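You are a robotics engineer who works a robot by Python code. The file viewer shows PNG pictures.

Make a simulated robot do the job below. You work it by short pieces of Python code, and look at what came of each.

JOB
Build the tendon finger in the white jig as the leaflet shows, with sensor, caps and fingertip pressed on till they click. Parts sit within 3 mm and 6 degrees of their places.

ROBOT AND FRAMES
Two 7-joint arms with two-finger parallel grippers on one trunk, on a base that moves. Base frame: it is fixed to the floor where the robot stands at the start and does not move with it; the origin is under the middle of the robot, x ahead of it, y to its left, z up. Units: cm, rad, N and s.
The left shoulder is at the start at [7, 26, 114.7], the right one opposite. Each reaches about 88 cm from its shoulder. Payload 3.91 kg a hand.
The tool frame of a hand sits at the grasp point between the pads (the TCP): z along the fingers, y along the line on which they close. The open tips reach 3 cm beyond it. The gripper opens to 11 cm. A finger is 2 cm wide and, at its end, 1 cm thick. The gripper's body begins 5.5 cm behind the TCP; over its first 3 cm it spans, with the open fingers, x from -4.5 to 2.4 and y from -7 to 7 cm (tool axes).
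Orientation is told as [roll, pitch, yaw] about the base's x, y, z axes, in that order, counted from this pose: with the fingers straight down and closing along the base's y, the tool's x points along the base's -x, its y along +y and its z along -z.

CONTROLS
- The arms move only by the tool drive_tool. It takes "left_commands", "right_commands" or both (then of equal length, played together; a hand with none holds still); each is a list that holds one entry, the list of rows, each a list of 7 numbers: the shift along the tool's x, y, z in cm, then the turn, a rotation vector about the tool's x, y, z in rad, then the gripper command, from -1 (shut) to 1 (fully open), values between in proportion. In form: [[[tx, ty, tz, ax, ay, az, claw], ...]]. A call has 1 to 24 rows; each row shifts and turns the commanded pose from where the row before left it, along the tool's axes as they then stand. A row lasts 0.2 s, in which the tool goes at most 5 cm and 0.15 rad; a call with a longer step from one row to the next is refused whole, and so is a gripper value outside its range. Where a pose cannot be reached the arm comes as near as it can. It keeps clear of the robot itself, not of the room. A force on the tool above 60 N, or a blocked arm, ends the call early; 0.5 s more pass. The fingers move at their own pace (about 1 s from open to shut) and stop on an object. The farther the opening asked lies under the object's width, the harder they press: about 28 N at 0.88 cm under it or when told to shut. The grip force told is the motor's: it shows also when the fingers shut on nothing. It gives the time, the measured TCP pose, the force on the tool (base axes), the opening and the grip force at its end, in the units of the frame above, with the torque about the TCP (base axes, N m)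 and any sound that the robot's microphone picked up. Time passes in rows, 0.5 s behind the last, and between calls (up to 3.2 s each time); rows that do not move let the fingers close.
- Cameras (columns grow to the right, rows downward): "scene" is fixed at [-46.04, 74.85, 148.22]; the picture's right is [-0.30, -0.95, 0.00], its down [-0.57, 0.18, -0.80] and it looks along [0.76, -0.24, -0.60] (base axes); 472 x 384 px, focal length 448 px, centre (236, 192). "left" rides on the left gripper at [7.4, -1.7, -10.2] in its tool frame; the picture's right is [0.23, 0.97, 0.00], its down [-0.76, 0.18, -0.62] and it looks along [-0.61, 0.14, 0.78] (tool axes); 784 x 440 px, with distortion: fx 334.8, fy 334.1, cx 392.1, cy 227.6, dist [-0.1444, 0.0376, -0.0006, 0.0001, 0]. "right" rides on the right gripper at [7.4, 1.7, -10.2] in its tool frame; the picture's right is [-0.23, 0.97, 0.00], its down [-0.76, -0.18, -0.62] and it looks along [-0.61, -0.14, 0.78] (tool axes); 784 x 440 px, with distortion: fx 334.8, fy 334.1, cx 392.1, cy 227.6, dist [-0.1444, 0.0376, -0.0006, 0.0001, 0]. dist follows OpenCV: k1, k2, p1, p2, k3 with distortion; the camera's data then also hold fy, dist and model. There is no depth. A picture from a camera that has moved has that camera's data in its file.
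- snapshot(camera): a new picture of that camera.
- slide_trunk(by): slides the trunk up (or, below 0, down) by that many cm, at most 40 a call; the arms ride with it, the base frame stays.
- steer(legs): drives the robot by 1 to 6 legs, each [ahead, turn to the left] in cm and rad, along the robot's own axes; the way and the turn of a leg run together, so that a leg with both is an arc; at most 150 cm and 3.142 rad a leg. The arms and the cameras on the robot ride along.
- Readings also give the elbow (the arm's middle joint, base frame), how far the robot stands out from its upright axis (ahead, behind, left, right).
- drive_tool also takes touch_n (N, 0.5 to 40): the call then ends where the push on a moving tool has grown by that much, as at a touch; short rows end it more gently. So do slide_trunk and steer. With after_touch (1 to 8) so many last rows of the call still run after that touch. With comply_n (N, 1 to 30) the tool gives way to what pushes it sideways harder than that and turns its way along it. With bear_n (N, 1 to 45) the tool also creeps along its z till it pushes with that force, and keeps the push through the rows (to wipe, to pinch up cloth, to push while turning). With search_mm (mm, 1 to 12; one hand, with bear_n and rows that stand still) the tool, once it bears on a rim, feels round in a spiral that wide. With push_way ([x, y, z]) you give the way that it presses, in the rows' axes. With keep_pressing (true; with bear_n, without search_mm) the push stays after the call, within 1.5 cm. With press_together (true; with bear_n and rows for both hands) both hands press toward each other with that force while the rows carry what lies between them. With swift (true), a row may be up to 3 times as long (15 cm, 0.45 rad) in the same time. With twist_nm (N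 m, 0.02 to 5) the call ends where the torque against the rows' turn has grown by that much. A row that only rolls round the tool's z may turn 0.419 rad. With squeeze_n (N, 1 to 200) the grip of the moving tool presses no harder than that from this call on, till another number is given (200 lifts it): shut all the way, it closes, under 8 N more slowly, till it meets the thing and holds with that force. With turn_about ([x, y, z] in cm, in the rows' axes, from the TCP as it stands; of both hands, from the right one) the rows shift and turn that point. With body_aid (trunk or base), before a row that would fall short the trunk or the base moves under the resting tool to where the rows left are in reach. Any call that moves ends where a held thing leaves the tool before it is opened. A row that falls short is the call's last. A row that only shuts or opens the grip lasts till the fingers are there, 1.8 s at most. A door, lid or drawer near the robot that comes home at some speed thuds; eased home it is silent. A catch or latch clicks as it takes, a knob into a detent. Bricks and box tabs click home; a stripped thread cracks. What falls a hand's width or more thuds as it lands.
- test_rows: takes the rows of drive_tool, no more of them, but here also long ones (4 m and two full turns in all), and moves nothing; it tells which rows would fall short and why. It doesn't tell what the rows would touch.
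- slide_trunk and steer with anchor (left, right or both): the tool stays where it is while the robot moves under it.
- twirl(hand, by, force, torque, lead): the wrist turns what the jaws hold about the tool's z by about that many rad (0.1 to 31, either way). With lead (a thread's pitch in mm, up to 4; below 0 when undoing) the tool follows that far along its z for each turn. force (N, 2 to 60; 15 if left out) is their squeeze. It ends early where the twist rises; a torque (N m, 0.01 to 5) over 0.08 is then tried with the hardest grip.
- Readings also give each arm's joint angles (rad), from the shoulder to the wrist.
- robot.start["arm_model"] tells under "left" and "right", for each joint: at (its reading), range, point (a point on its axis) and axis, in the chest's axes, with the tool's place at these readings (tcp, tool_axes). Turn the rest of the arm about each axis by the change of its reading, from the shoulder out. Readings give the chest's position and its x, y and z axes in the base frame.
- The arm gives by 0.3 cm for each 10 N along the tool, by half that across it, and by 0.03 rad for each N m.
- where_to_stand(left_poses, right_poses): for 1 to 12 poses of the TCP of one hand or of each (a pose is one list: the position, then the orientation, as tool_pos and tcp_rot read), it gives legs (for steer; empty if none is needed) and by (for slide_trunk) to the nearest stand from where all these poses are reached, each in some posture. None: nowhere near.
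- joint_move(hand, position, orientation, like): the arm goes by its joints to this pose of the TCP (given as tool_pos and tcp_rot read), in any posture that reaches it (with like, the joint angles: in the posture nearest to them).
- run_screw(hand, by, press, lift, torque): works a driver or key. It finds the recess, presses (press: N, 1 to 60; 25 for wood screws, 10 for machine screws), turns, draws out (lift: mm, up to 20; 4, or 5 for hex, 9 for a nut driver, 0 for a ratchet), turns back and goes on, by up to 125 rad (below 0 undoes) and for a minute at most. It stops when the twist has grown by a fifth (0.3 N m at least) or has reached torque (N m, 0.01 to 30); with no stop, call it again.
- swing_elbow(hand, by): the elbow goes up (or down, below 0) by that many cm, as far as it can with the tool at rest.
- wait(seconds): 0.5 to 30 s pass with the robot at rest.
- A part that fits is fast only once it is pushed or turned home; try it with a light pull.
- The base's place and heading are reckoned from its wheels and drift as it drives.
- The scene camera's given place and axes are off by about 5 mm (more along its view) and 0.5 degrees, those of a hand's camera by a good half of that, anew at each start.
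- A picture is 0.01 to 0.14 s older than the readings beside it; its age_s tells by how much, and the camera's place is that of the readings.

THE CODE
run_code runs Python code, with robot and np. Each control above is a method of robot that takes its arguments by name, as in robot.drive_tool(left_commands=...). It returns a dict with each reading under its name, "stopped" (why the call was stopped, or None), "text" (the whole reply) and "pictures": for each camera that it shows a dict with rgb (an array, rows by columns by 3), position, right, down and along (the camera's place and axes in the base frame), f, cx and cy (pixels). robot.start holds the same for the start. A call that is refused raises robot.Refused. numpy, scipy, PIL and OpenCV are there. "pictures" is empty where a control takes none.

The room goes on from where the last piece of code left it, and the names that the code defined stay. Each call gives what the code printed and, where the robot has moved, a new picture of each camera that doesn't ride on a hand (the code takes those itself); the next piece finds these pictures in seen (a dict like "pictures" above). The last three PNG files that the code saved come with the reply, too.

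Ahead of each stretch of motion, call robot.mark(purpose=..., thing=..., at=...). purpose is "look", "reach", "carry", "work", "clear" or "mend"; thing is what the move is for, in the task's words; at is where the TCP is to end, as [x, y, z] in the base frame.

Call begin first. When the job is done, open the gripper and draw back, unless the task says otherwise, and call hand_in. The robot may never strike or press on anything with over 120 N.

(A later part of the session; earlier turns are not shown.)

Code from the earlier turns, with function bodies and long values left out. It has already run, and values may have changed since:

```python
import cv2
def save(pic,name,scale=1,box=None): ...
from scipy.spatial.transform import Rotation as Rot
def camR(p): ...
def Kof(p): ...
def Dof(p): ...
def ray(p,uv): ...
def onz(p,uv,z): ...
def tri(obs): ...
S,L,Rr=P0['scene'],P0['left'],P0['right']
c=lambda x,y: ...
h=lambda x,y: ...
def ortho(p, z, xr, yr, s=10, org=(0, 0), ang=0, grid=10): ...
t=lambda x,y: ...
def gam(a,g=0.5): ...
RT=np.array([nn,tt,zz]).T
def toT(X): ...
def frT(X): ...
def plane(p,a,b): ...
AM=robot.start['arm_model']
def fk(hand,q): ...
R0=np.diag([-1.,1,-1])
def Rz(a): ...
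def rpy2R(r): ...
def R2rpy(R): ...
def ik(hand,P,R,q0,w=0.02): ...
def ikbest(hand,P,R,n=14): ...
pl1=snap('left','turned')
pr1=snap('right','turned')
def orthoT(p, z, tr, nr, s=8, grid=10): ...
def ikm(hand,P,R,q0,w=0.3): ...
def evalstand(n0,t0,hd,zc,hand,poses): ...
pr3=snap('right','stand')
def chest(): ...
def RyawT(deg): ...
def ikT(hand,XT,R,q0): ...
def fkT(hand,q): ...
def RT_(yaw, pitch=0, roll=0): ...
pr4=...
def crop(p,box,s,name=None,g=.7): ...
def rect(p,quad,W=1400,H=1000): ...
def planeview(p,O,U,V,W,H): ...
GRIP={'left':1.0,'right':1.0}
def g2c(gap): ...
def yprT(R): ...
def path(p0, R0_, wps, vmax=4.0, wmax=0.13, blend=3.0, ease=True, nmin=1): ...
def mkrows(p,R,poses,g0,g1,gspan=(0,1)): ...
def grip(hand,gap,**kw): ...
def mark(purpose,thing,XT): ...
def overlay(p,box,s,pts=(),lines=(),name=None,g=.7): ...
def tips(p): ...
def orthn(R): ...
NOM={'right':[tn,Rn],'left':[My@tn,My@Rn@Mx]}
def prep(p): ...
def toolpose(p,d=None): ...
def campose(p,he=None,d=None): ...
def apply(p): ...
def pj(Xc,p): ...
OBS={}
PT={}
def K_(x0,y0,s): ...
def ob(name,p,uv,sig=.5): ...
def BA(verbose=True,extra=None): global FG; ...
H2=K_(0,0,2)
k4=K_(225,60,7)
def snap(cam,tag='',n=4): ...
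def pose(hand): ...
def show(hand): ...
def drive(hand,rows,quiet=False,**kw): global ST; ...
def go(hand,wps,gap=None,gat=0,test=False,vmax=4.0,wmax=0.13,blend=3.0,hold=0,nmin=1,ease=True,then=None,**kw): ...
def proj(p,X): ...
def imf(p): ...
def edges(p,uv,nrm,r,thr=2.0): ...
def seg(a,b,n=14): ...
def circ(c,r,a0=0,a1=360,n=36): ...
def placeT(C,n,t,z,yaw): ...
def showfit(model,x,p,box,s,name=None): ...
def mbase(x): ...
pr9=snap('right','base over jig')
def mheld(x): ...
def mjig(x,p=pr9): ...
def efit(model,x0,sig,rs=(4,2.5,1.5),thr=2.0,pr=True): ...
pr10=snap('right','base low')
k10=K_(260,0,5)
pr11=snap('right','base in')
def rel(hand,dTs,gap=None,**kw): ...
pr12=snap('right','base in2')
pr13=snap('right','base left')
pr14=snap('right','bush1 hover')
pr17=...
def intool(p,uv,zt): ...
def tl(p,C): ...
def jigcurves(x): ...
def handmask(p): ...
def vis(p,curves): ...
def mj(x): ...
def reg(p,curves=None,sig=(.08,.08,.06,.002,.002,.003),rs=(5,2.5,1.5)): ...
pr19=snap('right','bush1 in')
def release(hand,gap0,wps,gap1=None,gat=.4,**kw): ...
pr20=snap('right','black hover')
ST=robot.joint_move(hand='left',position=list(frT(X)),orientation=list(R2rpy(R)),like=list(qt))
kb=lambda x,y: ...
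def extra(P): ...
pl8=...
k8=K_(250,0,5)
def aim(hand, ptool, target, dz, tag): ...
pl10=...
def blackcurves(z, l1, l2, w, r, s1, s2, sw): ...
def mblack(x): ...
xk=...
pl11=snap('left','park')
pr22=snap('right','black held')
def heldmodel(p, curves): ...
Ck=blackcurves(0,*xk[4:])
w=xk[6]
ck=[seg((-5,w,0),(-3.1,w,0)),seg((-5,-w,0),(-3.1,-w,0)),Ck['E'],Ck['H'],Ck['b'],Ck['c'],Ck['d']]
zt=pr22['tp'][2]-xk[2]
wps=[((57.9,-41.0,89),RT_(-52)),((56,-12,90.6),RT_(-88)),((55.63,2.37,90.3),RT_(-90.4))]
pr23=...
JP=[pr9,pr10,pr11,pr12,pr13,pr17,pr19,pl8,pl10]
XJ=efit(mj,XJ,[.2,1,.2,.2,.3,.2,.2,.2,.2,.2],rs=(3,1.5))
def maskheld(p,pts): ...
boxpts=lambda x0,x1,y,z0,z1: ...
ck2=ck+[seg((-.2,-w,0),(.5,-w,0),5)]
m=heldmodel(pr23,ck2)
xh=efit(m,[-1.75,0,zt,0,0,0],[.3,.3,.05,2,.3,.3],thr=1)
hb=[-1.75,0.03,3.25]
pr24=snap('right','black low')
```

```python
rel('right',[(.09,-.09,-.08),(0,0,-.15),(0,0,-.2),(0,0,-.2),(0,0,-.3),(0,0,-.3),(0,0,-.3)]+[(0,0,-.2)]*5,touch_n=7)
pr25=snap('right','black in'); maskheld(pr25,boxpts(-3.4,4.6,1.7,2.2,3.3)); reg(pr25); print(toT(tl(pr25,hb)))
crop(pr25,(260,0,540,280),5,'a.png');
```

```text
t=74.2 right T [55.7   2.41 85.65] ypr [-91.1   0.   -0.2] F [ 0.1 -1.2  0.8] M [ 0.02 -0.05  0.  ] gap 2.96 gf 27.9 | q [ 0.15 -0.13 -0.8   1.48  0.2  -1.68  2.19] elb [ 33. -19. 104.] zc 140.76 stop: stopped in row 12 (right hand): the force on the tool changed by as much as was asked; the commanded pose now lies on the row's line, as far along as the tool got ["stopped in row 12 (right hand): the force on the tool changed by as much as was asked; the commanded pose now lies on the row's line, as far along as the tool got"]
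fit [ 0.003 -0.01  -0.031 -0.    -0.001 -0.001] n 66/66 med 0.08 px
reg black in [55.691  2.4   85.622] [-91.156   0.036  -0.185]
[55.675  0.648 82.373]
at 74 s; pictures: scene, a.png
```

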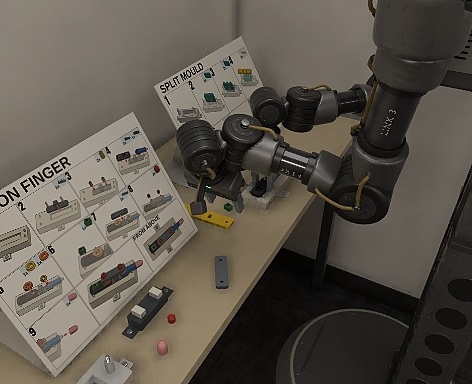

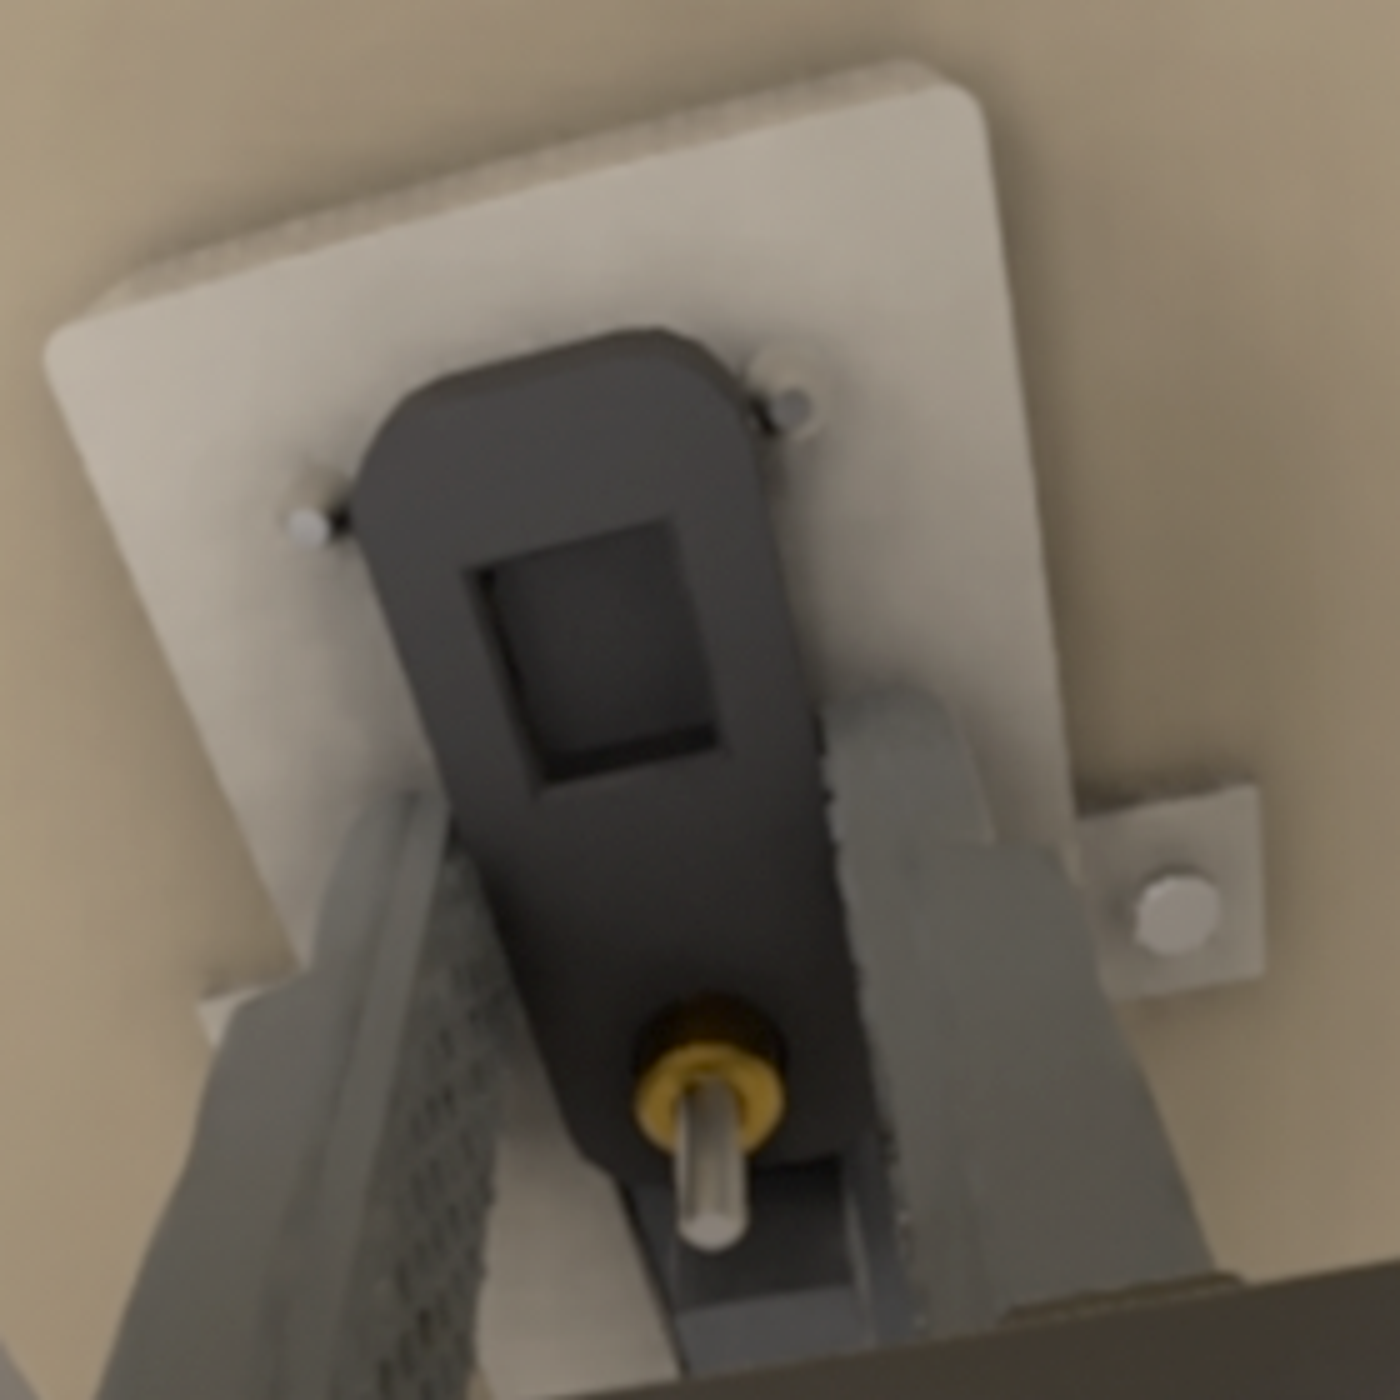

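```python
# skirting top line from several views: planes intersect in a line along n
Ls=[(pr9,H2(125,519),H2(545,435)),(pr14,H2(0,487),H2(512,364)),(pl11,H2(255,104),H2(438,137)),(pr1,H2(396,0),H2(505,245)),(pl1,H2(103,30),H2(150,163))]
A=[];b=[]
for p,u,v in Ls:
    for w_ in (u,v):
        o,d=ray(p,w_);o=toT(o);d=toT(d); nrm=np.array([d[2],-d[1]]);nrm/=np.linalg.norm(nrm);A.append(nrm);b.append(nrm@o[1:]); print(toT(onz(p,w_,8.0)))
print(np.linalg.lstsq(np.array(A),np.array(b),rcond=None)[0])
print('table edge',toT(onz(pr20,H2(290,325),80)),toT(onz(pr20,H2(790,545),80)),'back',toT(onz(pr20,H2(1450,582),80)),toT(onz(pr4,H2(703,548),80)))
print('yellow',toT(onz(pr20,H2(1360,492),80.7)),toT(onz(pr4,k4(1218,1160),80.7)),'foot',toT(onz(pr20,H2(1488,470),80.2)))
im=orthoT(pr4,81.0,(-51,-33),(62,84),40,2); im2=orthoT(pr3,81.0,(-51,-33),(62,84),40,2); save(gam(np.hstack([im,im2]),.7),'a.png')
s2=seen['scene']; crop(s2,(160,50,330,230),7,'b.png',g=.55);
```

```text
[-106.473  -51.878    8.   ]
[ -0.193 -52.862   8.   ]
[-123.197  -51.797    8.   ]
[  0.1   -53.047   8.   ]
[-31.092 -53.919   8.   ]
[  1.795 -53.908   8.   ]
[ 20.287 -52.759   8.   ]
[ 62.446 -53.416   8.   ]
[ 54.832 -53.903   8.   ]
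[ 74.528 -54.113   8.   ]
[-51.115  10.94 ]
table edge [ 45.157 -50.018  80.   ] [ 63.75  -50.258  80.   ] back [ 91.971 -37.376  80.   ] [ 91.961 -50.089  80.   ]
yellow [ 80.844 -36.576  80.7  ] [ 80.793 -36.727  80.7  ] foot [ 85.478 -33.107  80.2  ]
at 74 s; pictures: a.png, b.png
```

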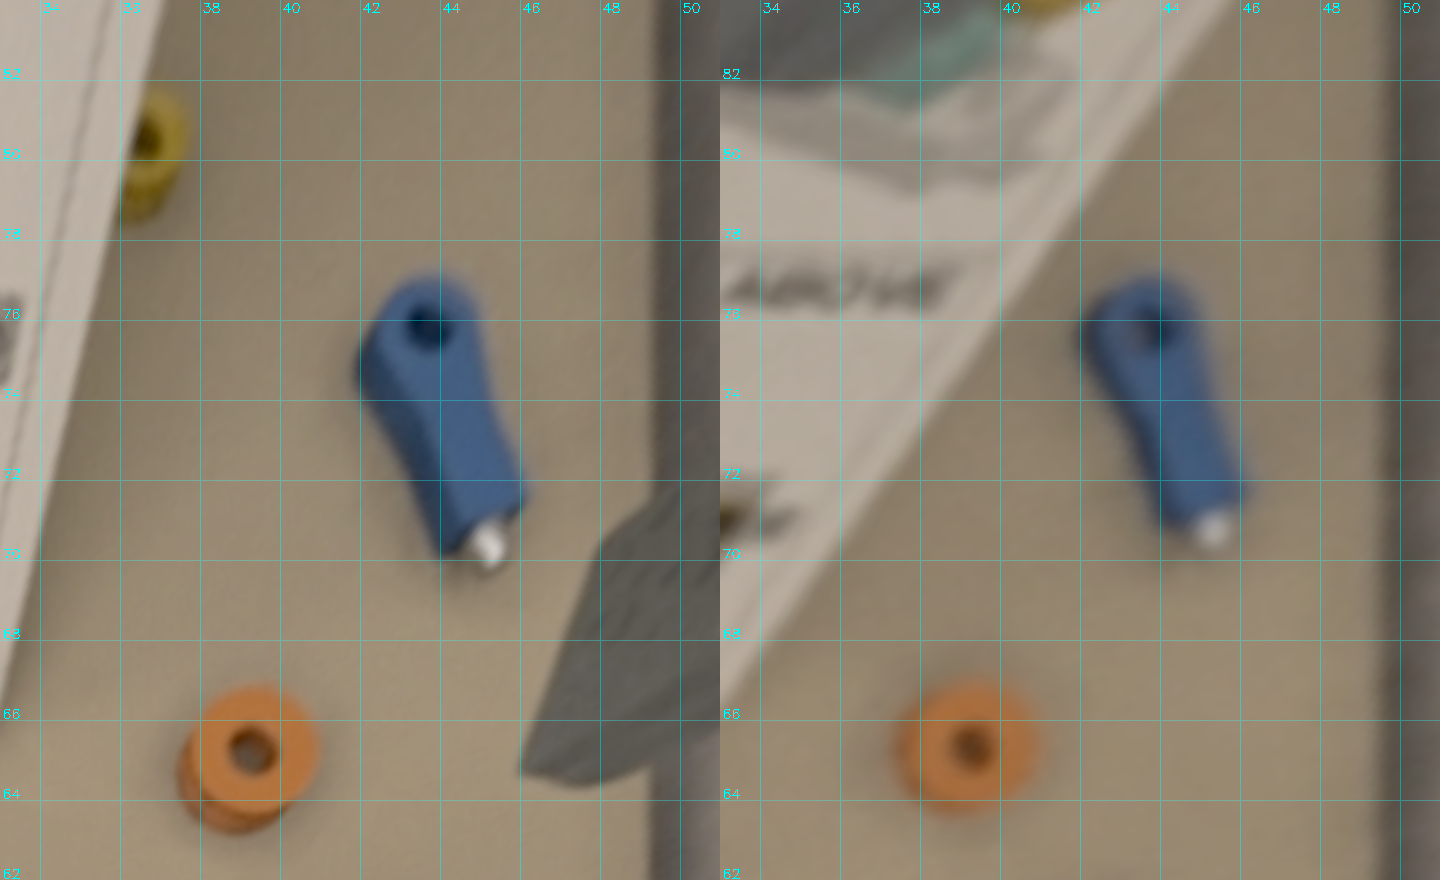

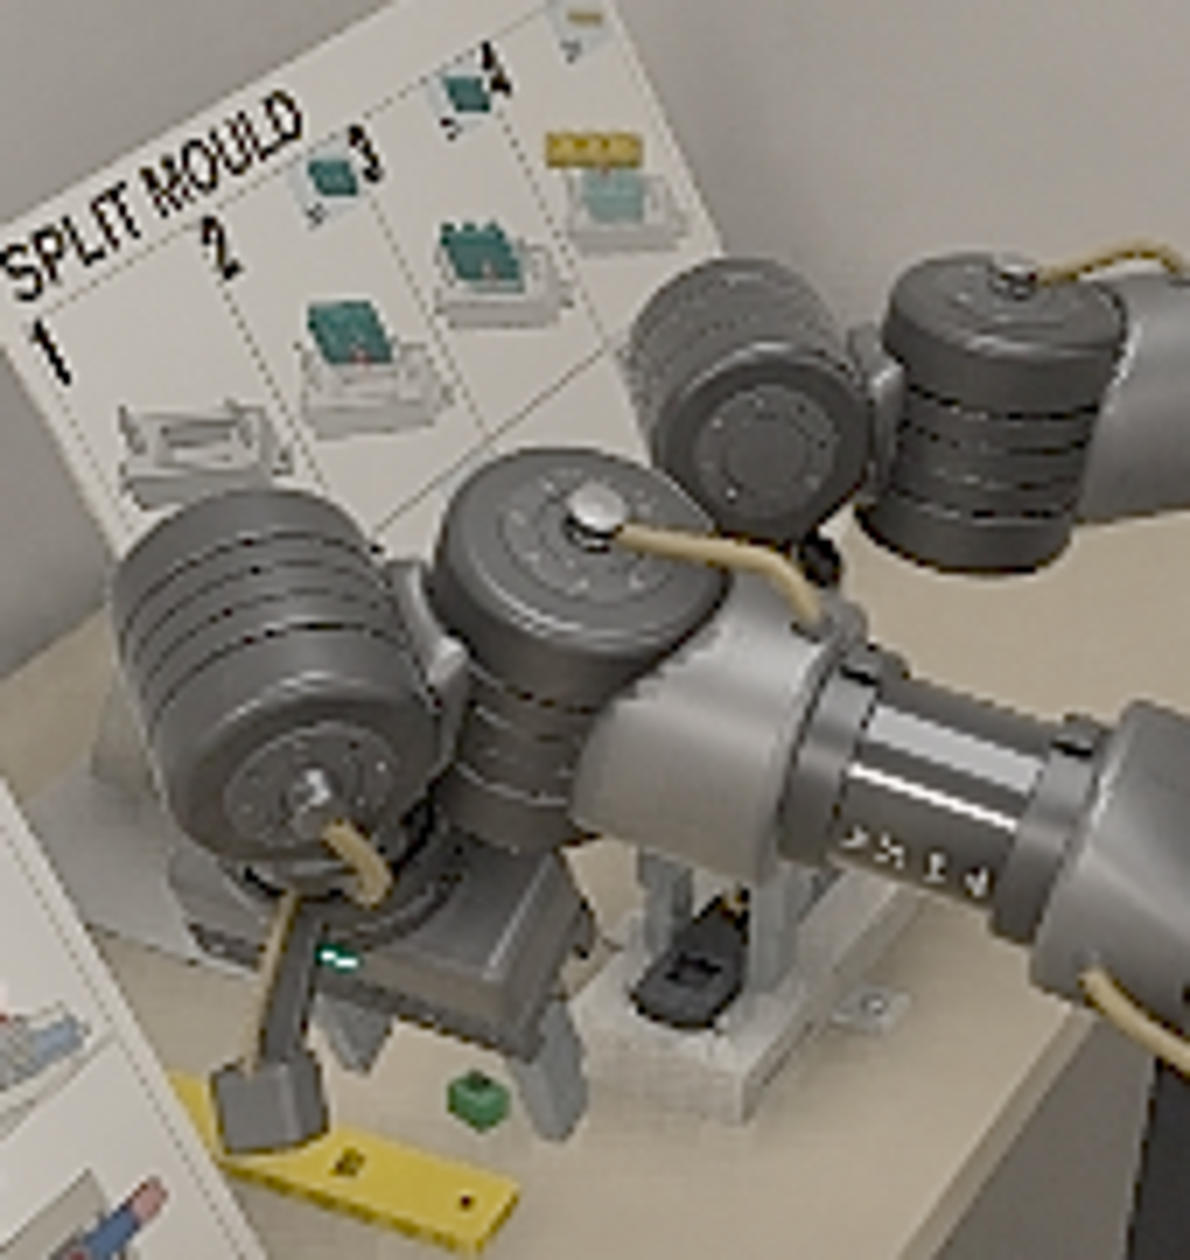

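```python
print([intool(pr20,H2(*uv),-5.5).round(2) for uv in [(1313,463),(288,626)]])
def fkfull(hand,q):
    m=AM[hand]; R=np.eye(3); p=np.zeros(3); pts=[];axs=[]
    for i in range(7):
        a=np.array(m['axis'][i]); a=a/np.linalg.norm(a); pt=np.array(m['point'][i]); pts.append(R@pt+p); axs.append(R@a)
        th=q[i]-m['at'][i]; Kx=np.array([[0,-a[2],a[1]],[a[2],0,-a[0]],[-a[1],a[0],0]]); Ri=np.eye(3)+np.sin(th)*Kx+(1-np.cos(th))*Kx@Kx
        p=p+R@(pt-Ri@pt); R=R@Ri
    return R@np.array(m['tcp'])+p, R@np.array(m['tool_axes']).T, np.array(pts), np.array(axs)
def fk(hand,q): return fkfull(hand,q)[:3]
def boxcloud(xr,yr,zr,st=1.5):
    g=[np.linspace(a,b,max(2,int(abs(b-a)/st)+1)) for a,b in (xr,yr,zr)]; P=np.stack(np.meshgrid(*g),-1).reshape(-1,3)
    on=sum(np.isclose(P[:,i],r[0])|np.isclose(P[:,i],r[1]) for i,r in enumerate((xr,yr,zr))); return P[on>=1]
def cyl(a,b,r,st=2.0,n=16):
    a=np.array(a,float);b=np.array(b,float);d=b-a;Ln=np.linalg.norm(d);d/=Ln;u=np.cross(d,[.3,.5,.81]);u/=np.linalg.norm(u);v=np.cross(d,u);an=np.arange(n)*2*np.pi/n
    return (a+np.linspace(0,Ln,max(2,int(Ln/st)+1))[:,None,None]*d+r*(np.cos(an)[:,None]*u+np.sin(an)[:,None]*v)).reshape(-1,3)
_gc={}
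def gripcloud(hand,gap):
    if (hand,gap) not in _gc:
        s=1 if hand=='right' else -1; t0,Rc0=NOM[hand]
        _gc[hand,gap]={'fing':np.vstack([boxcloud((-1,1),(k*gap/2,k*(gap/2+1.1)),(0.7,3),1) for k in (1,-1)]+[boxcloud((-1.2,1.2),(k*gap/2,k*(gap/2+1.5)),(-5.5,.7)) for k in (1,-1)]),
          'body':boxcloud((-4.5,2.5),(-max(6.3,gap/2+1.5),max(6.3,gap/2+1.5)),(-10,-5.5)),
          'cam':np.vstack([boxcloud((-1.7,1.7),(-1.7,1.7),(-2.8,.2))@Rc0.T+t0,cyl((3.5,s*.8,-13.5),(8,s*1.9,-12.5),.9)]),'flange':cyl((0,0,-10),(0,0,-15),4.0)}
    return _gc[hand,gap]
def armcloud(hand,q,pc,Rc,gap=3):
    p,R,pts,ax=fkfull(hand,q); c_={k:v@R.T+p for k,v in gripcloud(hand,gap).items()}
    c_['j6']=cyl(pts[5]-5.4*ax[5],pts[5]+5.4*ax[5],4.4); c_['j5']=cyl(pts[4]-5.4*ax[4],pts[4]+5.4*ax[4],4.4)
    c_['fore']=cyl(pts[3],pts[4],4.2); c_['elbow']=cyl(pts[3]-6*ax[3],pts[3]+6*ax[3],5.2); c_['upper']=cyl(pts[1],pts[3],5.5,3)
    return {k:v@Rc.T+pc for k,v in c_.items()}
def polyd(P,poly):
    poly=np.array(poly,float); d=np.full(len(P),1e9); ins=np.ones(len(P),bool)
    for a,b in zip(poly,np.roll(poly,-1,0)):
        e=b-a; u=np.clip((P-a)@e/(e@e),0,1); d=np.minimum(d,np.linalg.norm(P-a-u[:,None]*e,axis=1)); ins&=(e[0]*(P[:,1]-a[1])-e[1]*(P[:,0]-a[0]))>=0
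    return np.where(ins,-d,d)
def prism(P,poly,t0,t1):
    a=polyd(P[:,[0,2]],poly); b=np.maximum(t0-P[:,1],P[:,1]-t1); return np.where((a<0)&(b<0),np.maximum(a,b),np.hypot(np.maximum(a,0),np.maximum(b,0)))
L2P=[(66,80),(85.8,80),(81.6,106.5),(80.8,106.7)]; L1P=[(62.3,80),(82.3,80),(77.9,106.5),(77.0,106.7)]
def obst(P): return {'wall':P[:,1]+52,'back':94-P[:,0],'leaf2':prism(P,L2P,-33.1,9.1),'leaf1':prism(P,L1P,21.8,64.2),'table':prism(P,[(44,76),(92,76),(92,80),(44,80)],-50,250)}
def clear(hand,q,pcT=None,hd=None,gap=3,skip=(('fing','table'),)):
    if pcT is None: pc,Rc=chest(); pcT=toT(pc); RcT=RT.T@Rc
    else: RcT=Rz(np.radians(hd or 0))
    out=[]
    for k,v in armcloud(hand,q,np.array(pcT,float),RcT,gap).items():
        for o,d in obst(v).items():
            if (k,o) not in skip: out.append((round(float(d.min()),1),k,o))
    return sorted(out)
def checkpath(hand,wps,gap=3,step=1):
    p,R=pose(hand); W=[];Rl=R
    for X,Rw in wps: Rl=Rl if Rw is None else Rw; W.append((frT(X),Rl))
    q=np.array(ST[hand+'_joint angles']); pc,Rc=chest()
    for P_,R_ in path(p,R,W)[::step]:
        q,e=ik(hand,Rc.T@(P_-pc),Rc.T@R_,q,w=.3); print(toT(P_).round(1),yprT(R_).round(0),'e%.1f'%e,q.round(2),clear(hand,q,gap=gap)[:2])
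pc,Rc=chest(); im=crop(s2,(140,40,420,260),5,g=.55).copy()
for hand in ['left','right']:
    for k_,v in armcloud(hand,ST[hand+'_joint angles'],pc,Rc,ST[hand+'_finger_gap']).items():
        cv2.polylines(im,[cv2.convexHull(((proj(S,v)-[140,40])*5).astype(np.int32))],True,(0,255,0) if hand=='left' else (255,255,0),1)
save(im,'a.png')
wps=[((55.69,2.4,91),None),((61,-40,90),RT_(5)),((74.5,-42.8,87),RT_(20))]
checkpath('right',wps,4)
```

```text
[array([ 2.19,  5.59, -5.5 ]), array([ 2.16, -5.57, -5.5 ])]
[55.7  2.4 87.6] [-91.   0.  -0.] e0.0 [ 0.16 -0.12 -0.81  1.54  0.21 -1.75  2.2 ] [(8.5, 'fing', 'leaf2'), (9.8, 'body', 'leaf2')]
[55.8  1.6 90.3] [-90.   0.  -0.] e0.0 [ 0.17 -0.11 -0.81  1.63  0.2  -1.84  2.19] [(9.8, 'fing', 'leaf2'), (11.1, 'body', 'leaf2')]
[56.2 -1.3 90.9] [-83.   0.  -0.] e0.0 [ 0.15 -0.08 -0.74  1.71  0.15 -1.87  2.04] [(9.7, 'fing', 'leaf2'), (10.6, 'body', 'leaf2')]
[56.6 -4.5 90.8] [-75.   0.  -0.] e0.0 [ 0.11 -0.05 -0.65  1.76  0.1  -1.88  1.86] [(9.2, 'fing', 'leaf2'), (9.8, 'body', 'leaf2')]
[57.  -7.8 90.8] [-68.  -0.  -0.] e0.0 [ 0.08 -0.03 -0.55  1.8   0.06 -1.88  1.68] [(8.8, 'fing', 'leaf2'), (9.2, 'body', 'leaf2')]
[ 57.4 -11.   90.7] [-61.  -0.  -0.] e0.0 [ 0.05 -0.01 -0.45  1.83  0.02 -1.89  1.49] [(8.5, 'fing', 'leaf2'), (8.6, 'body', 'leaf2')]
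[ 57.8 -14.3  90.6] [-53.  -0.  -0.] e0.0 [ 0.03 -0.01 -0.34  1.86 -0.01 -1.89  1.28] [(8.2, 'body', 'leaf2'), (8.2, 'fing', 'leaf2')]
[ 58.2 -17.5  90.5] [-46.  -0.  -0.] e0.0 [ 0.01 -0.01 -0.23  1.87 -0.04 -1.89  1.08] [(7.9, 'body', 'leaf2'), (7.9, 'fing', 'leaf2')]
[ 58.6 -20.8  90.5] [-39.  -0.  -0.] e0.0 [ 0.   -0.02 -0.12  1.88 -0.07 -1.88  0.86] [(7.7, 'body', 'leaf2'), (7.7, 'fing', 'leaf2')]
[ 59.  -24.   90.4] [-31.  -0.  -0.] e0.0 [ 0.01 -0.03 -0.01  1.87 -0.11 -1.88  0.65] [(7.5, 'fing', 'leaf2'), (7.6, 'body', 'leaf2')]
[ 59.4 -27.3  90.3] [-24.  -0.  -0.] e0.0 [ 0.02 -0.04  0.11  1.86 -0.14 -1.88  0.45] [(7.4, 'fing', 'leaf2'), (7.6, 'body', 'leaf2')]
[ 59.8 -30.5  90.2] [-17.  -0.  -0.] e0.0 [ 0.04 -0.04  0.22  1.84 -0.18 -1.87  0.24] [(7.3, 'fing', 'leaf2'), (7.7, 'body', 'leaf2')]
[ 60.2 -33.7  90.1] [-9. -0. -0.] e0.0 [ 0.07 -0.04  0.32  1.81 -0.21 -1.87  0.05] [(7.2, 'fing', 'leaf2'), (7.9, 'body', 'leaf2')]
[ 60.6 -37.   90.1] [-2. -0. -0.] e0.0 [ 0.11 -0.03  0.42  1.76 -0.26 -1.86 -0.14] [(7.2, 'fing', 'leaf2'), (8.1, 'body', 'leaf2')]
[ 61.9 -39.7  89.8] [ 5. -0.  0.] e0.0 [ 0.16 -0.    0.49  1.69 -0.3  -1.84 -0.28] [(5.8, 'body', 'wall'), (6.2, 'j6', 'wall')]
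[ 65.  -40.8  89.1] [ 9. -0.  0.] e0.0 [ 0.23  0.04  0.47  1.55 -0.32 -1.79 -0.32] [(4.5, 'body', 'wall'), (5.0, 'body', 'leaf2')]
[ 68.8 -41.6  88.3] [14. -0.  0.] e0.0 [ 0.32  0.1   0.43  1.37 -0.33 -1.71 -0.34] [(2.1, 'body', 'leaf2'), (3.7, 'body', 'wall')]
[ 72.6 -42.4  87.4] [18. -0.  0.] e0.0 [ 0.43  0.16  0.37  1.16 -0.34 -1.62 -0.37] [(1.9, 'body', 'leaf2'), (2.8, 'body', 'wall')]
[ 74.5 -42.8  87. ] [20. -0.  0.] e0.0 [ 0.49  0.18  0.33  1.04 -0.33 -1.56 -0.39] [(2.2, 'body', 'leaf2'), (2.4, 'body', 'wall')]
at 74 s; pictures: a.png
```

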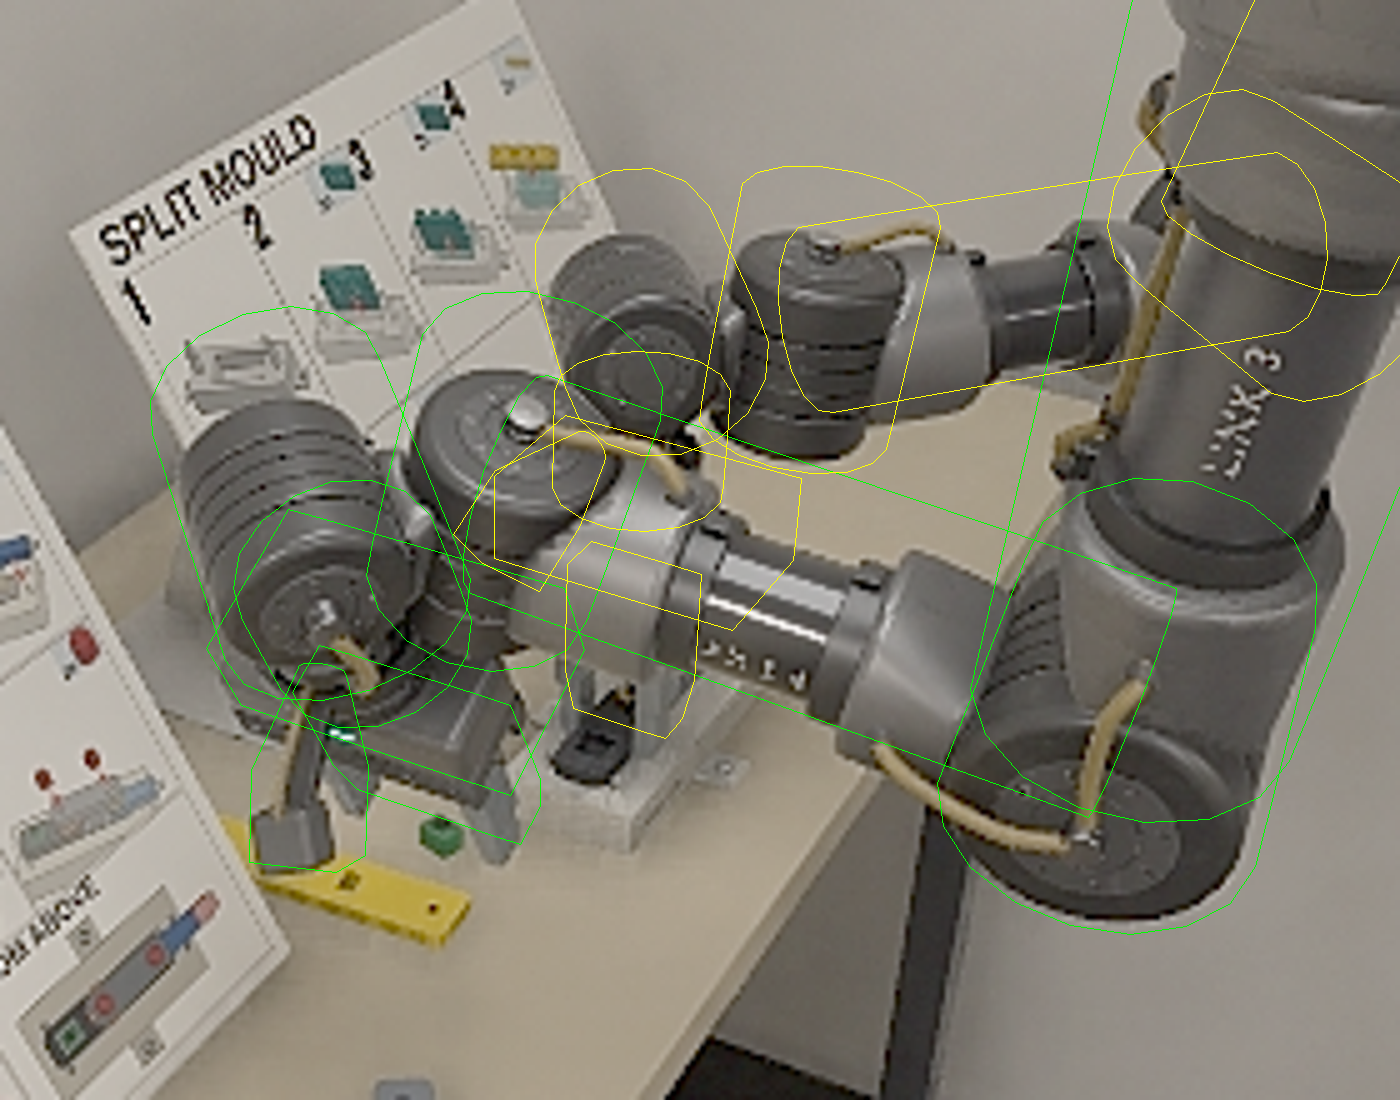

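```python
wps=[((55.69,2.4,91.2),None),((61,-40.6,90),RT_(5)),((75.2,-43.2,86.8),RT_(20))]
go('right',wps,test=True,vmax=3.5,blend=2)
mark('reach','blue link',(75.85,-43.7,83.3))
release('right',4.2,wps,vmax=3.5,blend=2.0)
pr26=snap('right','blue hover'); save(gam(pr26['rgb'],.7),'a.png',2)
pl12=snap('left','park2'); crop(pl12,(290,130,460,280),7,'b.png');
```

```text
20 right hand would fall short: row 13, 14, 15, 16, 17, 18, 19, 20 (row 13: the arm would meet the robot's body; short by 3.4 cm and 0.122 rad; another posture of the arm reaches the last pose; with body_aid the robot looks for a place from which the rows are in reach)
t=77.5 right T [ 59.68 -29.88  90.53] ypr [-19.3  -0.1   0.1] F [0.1 0.4 0. ] M [0.02 0.02 0.  ] gap 4.16 gf 0.0 | q [ 0.03 -0.03  0.18  1.85 -0.12 -1.88  0.27] elb [ 30. -25. 103.] zc 140.76 stop: None ["right hand out of reach, approached as far as the arm can: row 13 (row 13: the arm would meet the robot's body; short by 0.4 cm and 0.017 rad)"]
at 78 s; pictures: scene, a.png, b.png
```

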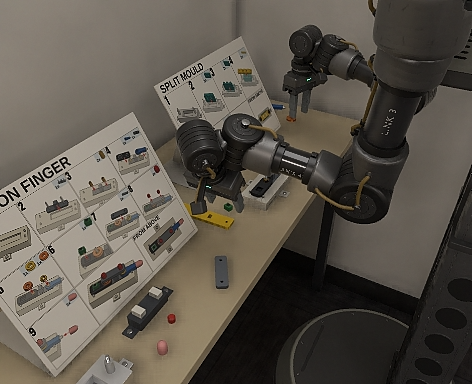

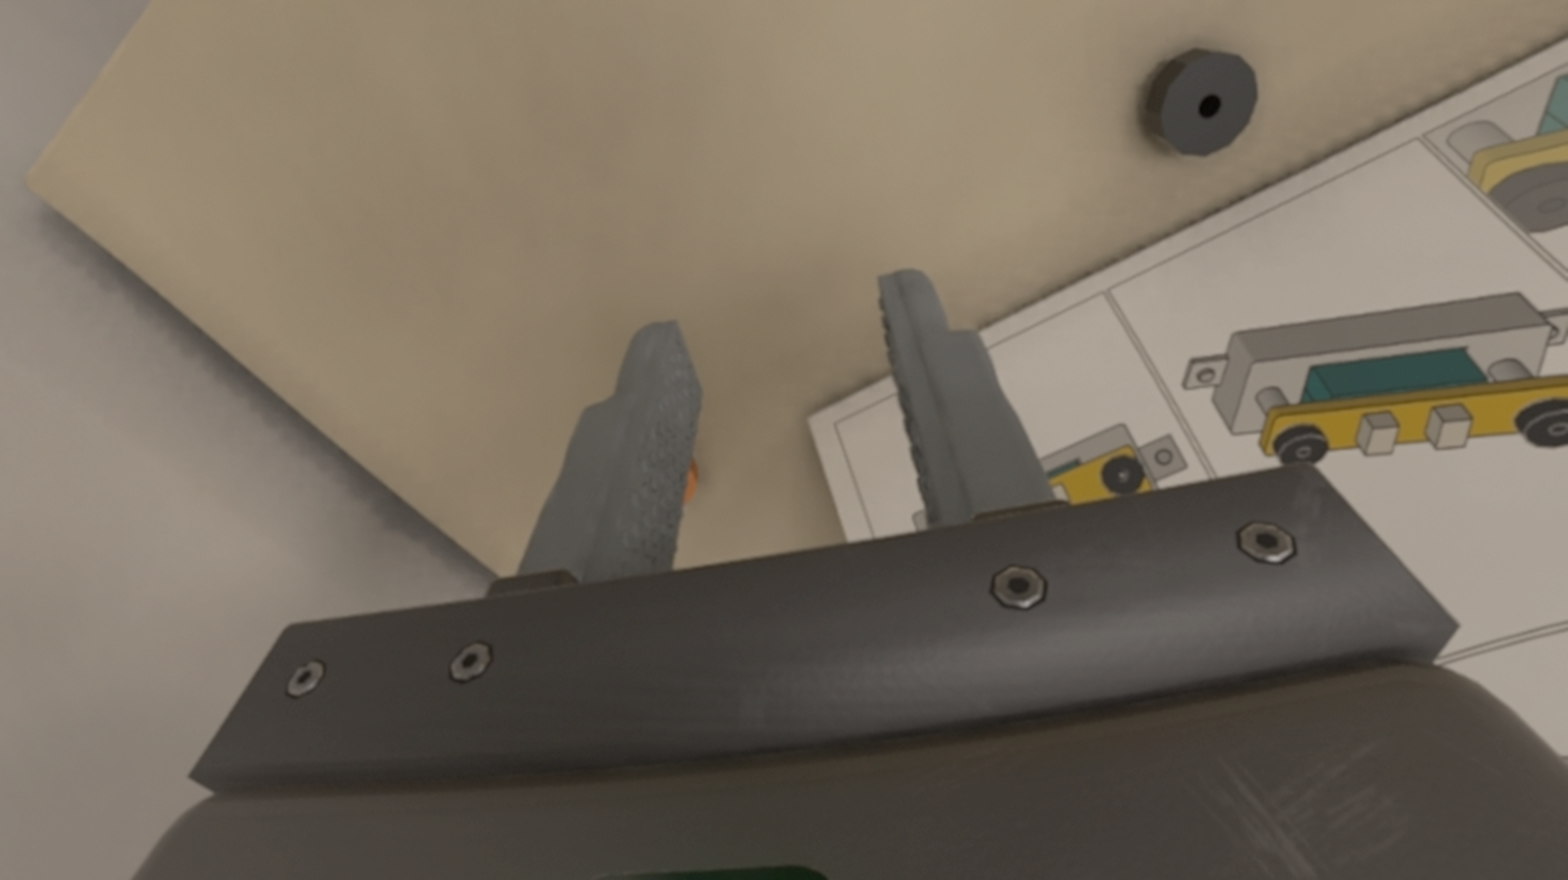

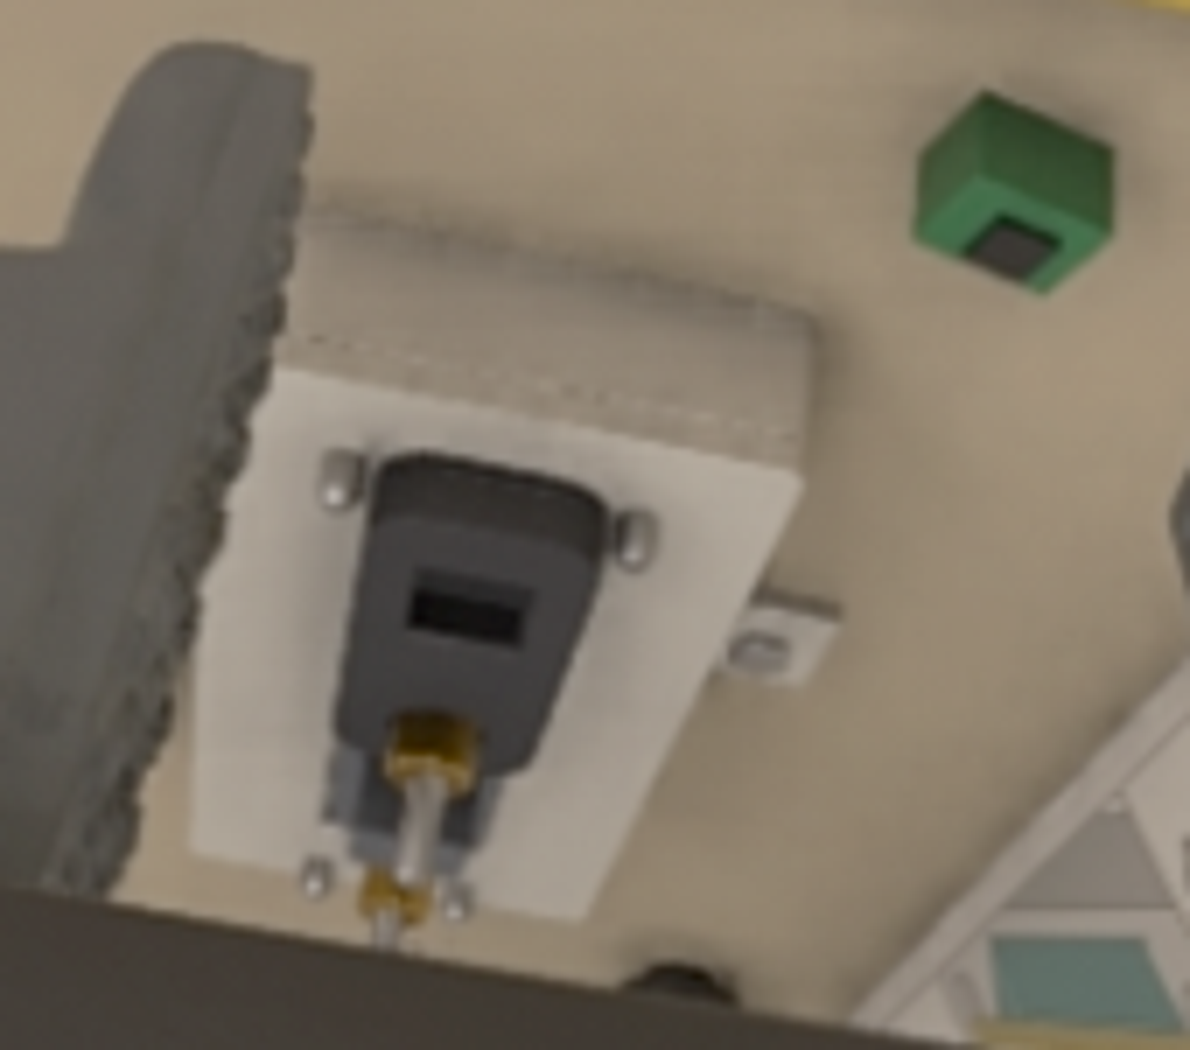

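```python
_drive0=drive
def drive(hand,rows,quiet=False,force=False,**kw):
    if not force and len(rows)<=24 and any(np.abs(r[:6]).max()>0 for r in rows):
        tx=robot.test_rows(**{hand+'_commands':[rows]})['text']
        if 'every row is in reach' not in tx: raise RuntimeError('not run: '+tx)
    return _drive0(hand,rows,quiet,**kw)
wps=[((65,-40.8,87.3),RT_(-15)),((75.2,-43.2,86.8),RT_(20))]
checkpath('right',wps,4)
go('right',wps,vmax=3,blend=3)
pr26=snap('right','blue hover'); save(gam(pr26['rgb'],.7),'a.png',2)
```

```text
[ 60.5 -31.6  90. ] [-19.  -0.   0.] e0.0 [ 0.06 -0.02  0.22  1.81 -0.12 -1.86  0.22] [(6.5, 'fing', 'leaf2'), (6.8, 'body', 'leaf2')]
[ 62.2 -35.   89. ] [-17.  -0.   0.] e0.0 [ 0.11 -0.    0.3   1.71 -0.13 -1.82  0.13] [(4.6, 'fing', 'leaf2'), (5.0, 'body', 'leaf2')]
[ 63.8 -38.3  88. ] [-16.  -0.   0.] e0.0 [ 0.17  0.03  0.36  1.6  -0.15 -1.77  0.06] [(3.2, 'body', 'leaf2'), (3.8, 'fing', 'leaf2')]
[ 65.4 -40.3  87.5] [-13.  -0.   0.] e0.0 [ 0.22  0.06  0.39  1.5  -0.18 -1.73  0.  ] [(2.7, 'body', 'leaf2'), (4.6, 'body', 'wall')]
[ 67.7 -41.4  87.2] [-6. -0.  0.] e0.0 [ 0.29  0.09  0.4   1.39 -0.23 -1.69 -0.08] [(2.5, 'body', 'leaf2'), (3.9, 'body', 'wall')]
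[ 69.9 -41.9  87.1] [ 2. -0.  0.] e0.0 [ 0.35  0.12  0.39  1.29 -0.28 -1.66 -0.16] [(2.4, 'body', 'leaf2'), (3.7, 'body', 'wall')]
[ 72.  -42.4  87. ] [ 9. -0.  0.] e0.0 [ 0.41  0.15  0.37  1.18 -0.33 -1.62 -0.23] [(2.4, 'body', 'leaf2'), (2.9, 'body', 'wall')]
[ 74.1 -42.9  86.9] [16. -0.  0.] e0.0 [ 0.48  0.19  0.34  1.05 -0.36 -1.56 -0.31] [(2.3, 'body', 'wall'), (2.5, 'body', 'leaf2')]
[ 75.2 -43.2  86.8] [20. -0.  0.] e0.0 [ 0.51  0.21  0.32  0.98 -0.38 -1.53 -0.34] [(2.0, 'body', 'wall'), (2.6, 'body', 'leaf2')]
t=80.0 right T [ 75.15 -42.95  86.55] ypr [20.1 -0.1 -0.2] F [ 1.5  0.1 -1.1] M [ 0.03 -0.01 -0.02] gap 4.16 gf 0.2 | q [ 0.52  0.22  0.3   0.96 -0.49 -1.51 -0.23] elb [ 47. -35. 110.] zc 140.73 stop: None []
at 80 s; pictures: scene, a.png
```

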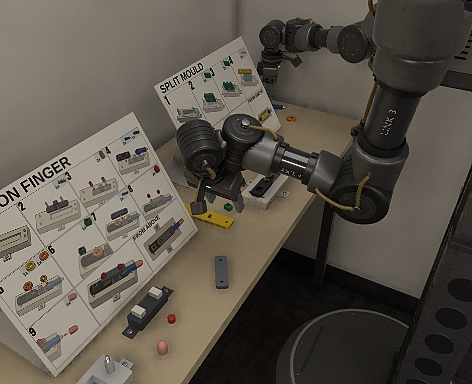

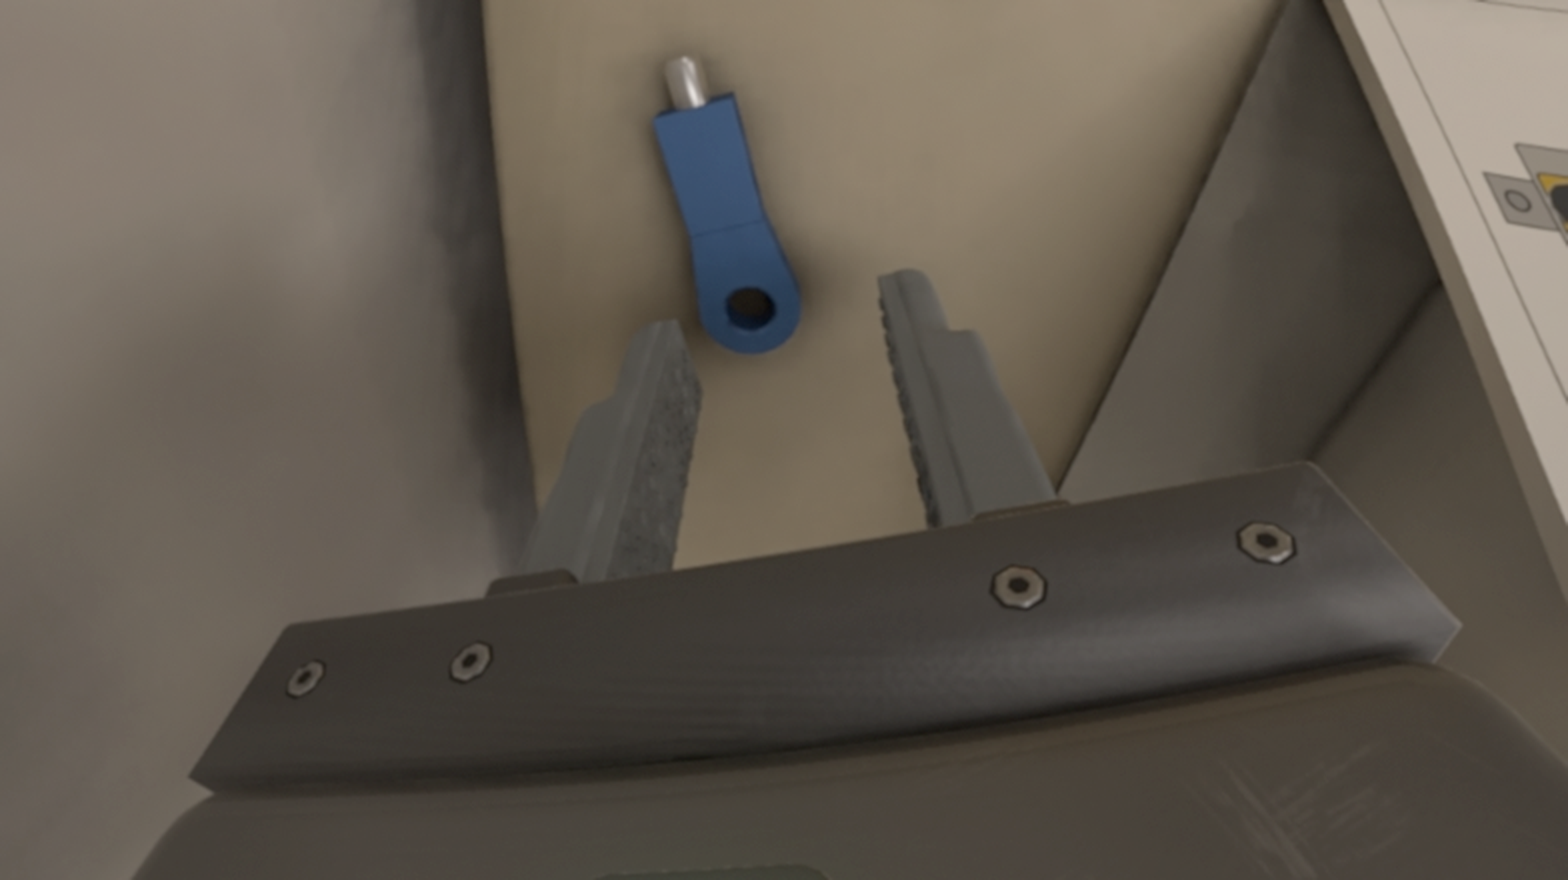

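```python
def bluecurves(rh,r,w,l,dz):
    # origin at the hole, x from the peg toward the hole
    return {'O':circ((0,0,0),rh,-90,90,24),'H':circ((0,0,0),r),'R':seg((-l+.2,-w,dz),(-2.3,-w,dz)),'L':seg((-l+.2,w,dz),(-2.3,w,dz)),'E':seg((-l,-w+.15,dz),(-l,w-.15,dz),8)}
hole=toT(onz(pr26,H2(750,308),81.03)); print(hole)
useb=[(pr26,'OHRLE'),(pr4,'HR')]
def mblue(x):
    Cs=bluecurves(*x[4:]); return [(p,placeT(Cs[k],*x[:4])) for p,ks in useb for k in ks]
xl=efit(mblue,[hole[0],hole[1],81.03,20,1.3,.63,.85,4.8,0.0],[.3,.3,.05,3,.2,.1,.2,.3,.01],rs=(5,3,1.5),thr=1.0)
showfit(mblue,xl,pr26,(310,20,420,185),8,'a.png');
```

```text
[ 75.81  -43.788  81.03 ]
fit [ 75.883 -43.785  80.942  19.42    1.308   0.607   0.952   4.97   -0.004] n 146/146 med 0.23 px
at 80 s; pictures: a.png
```

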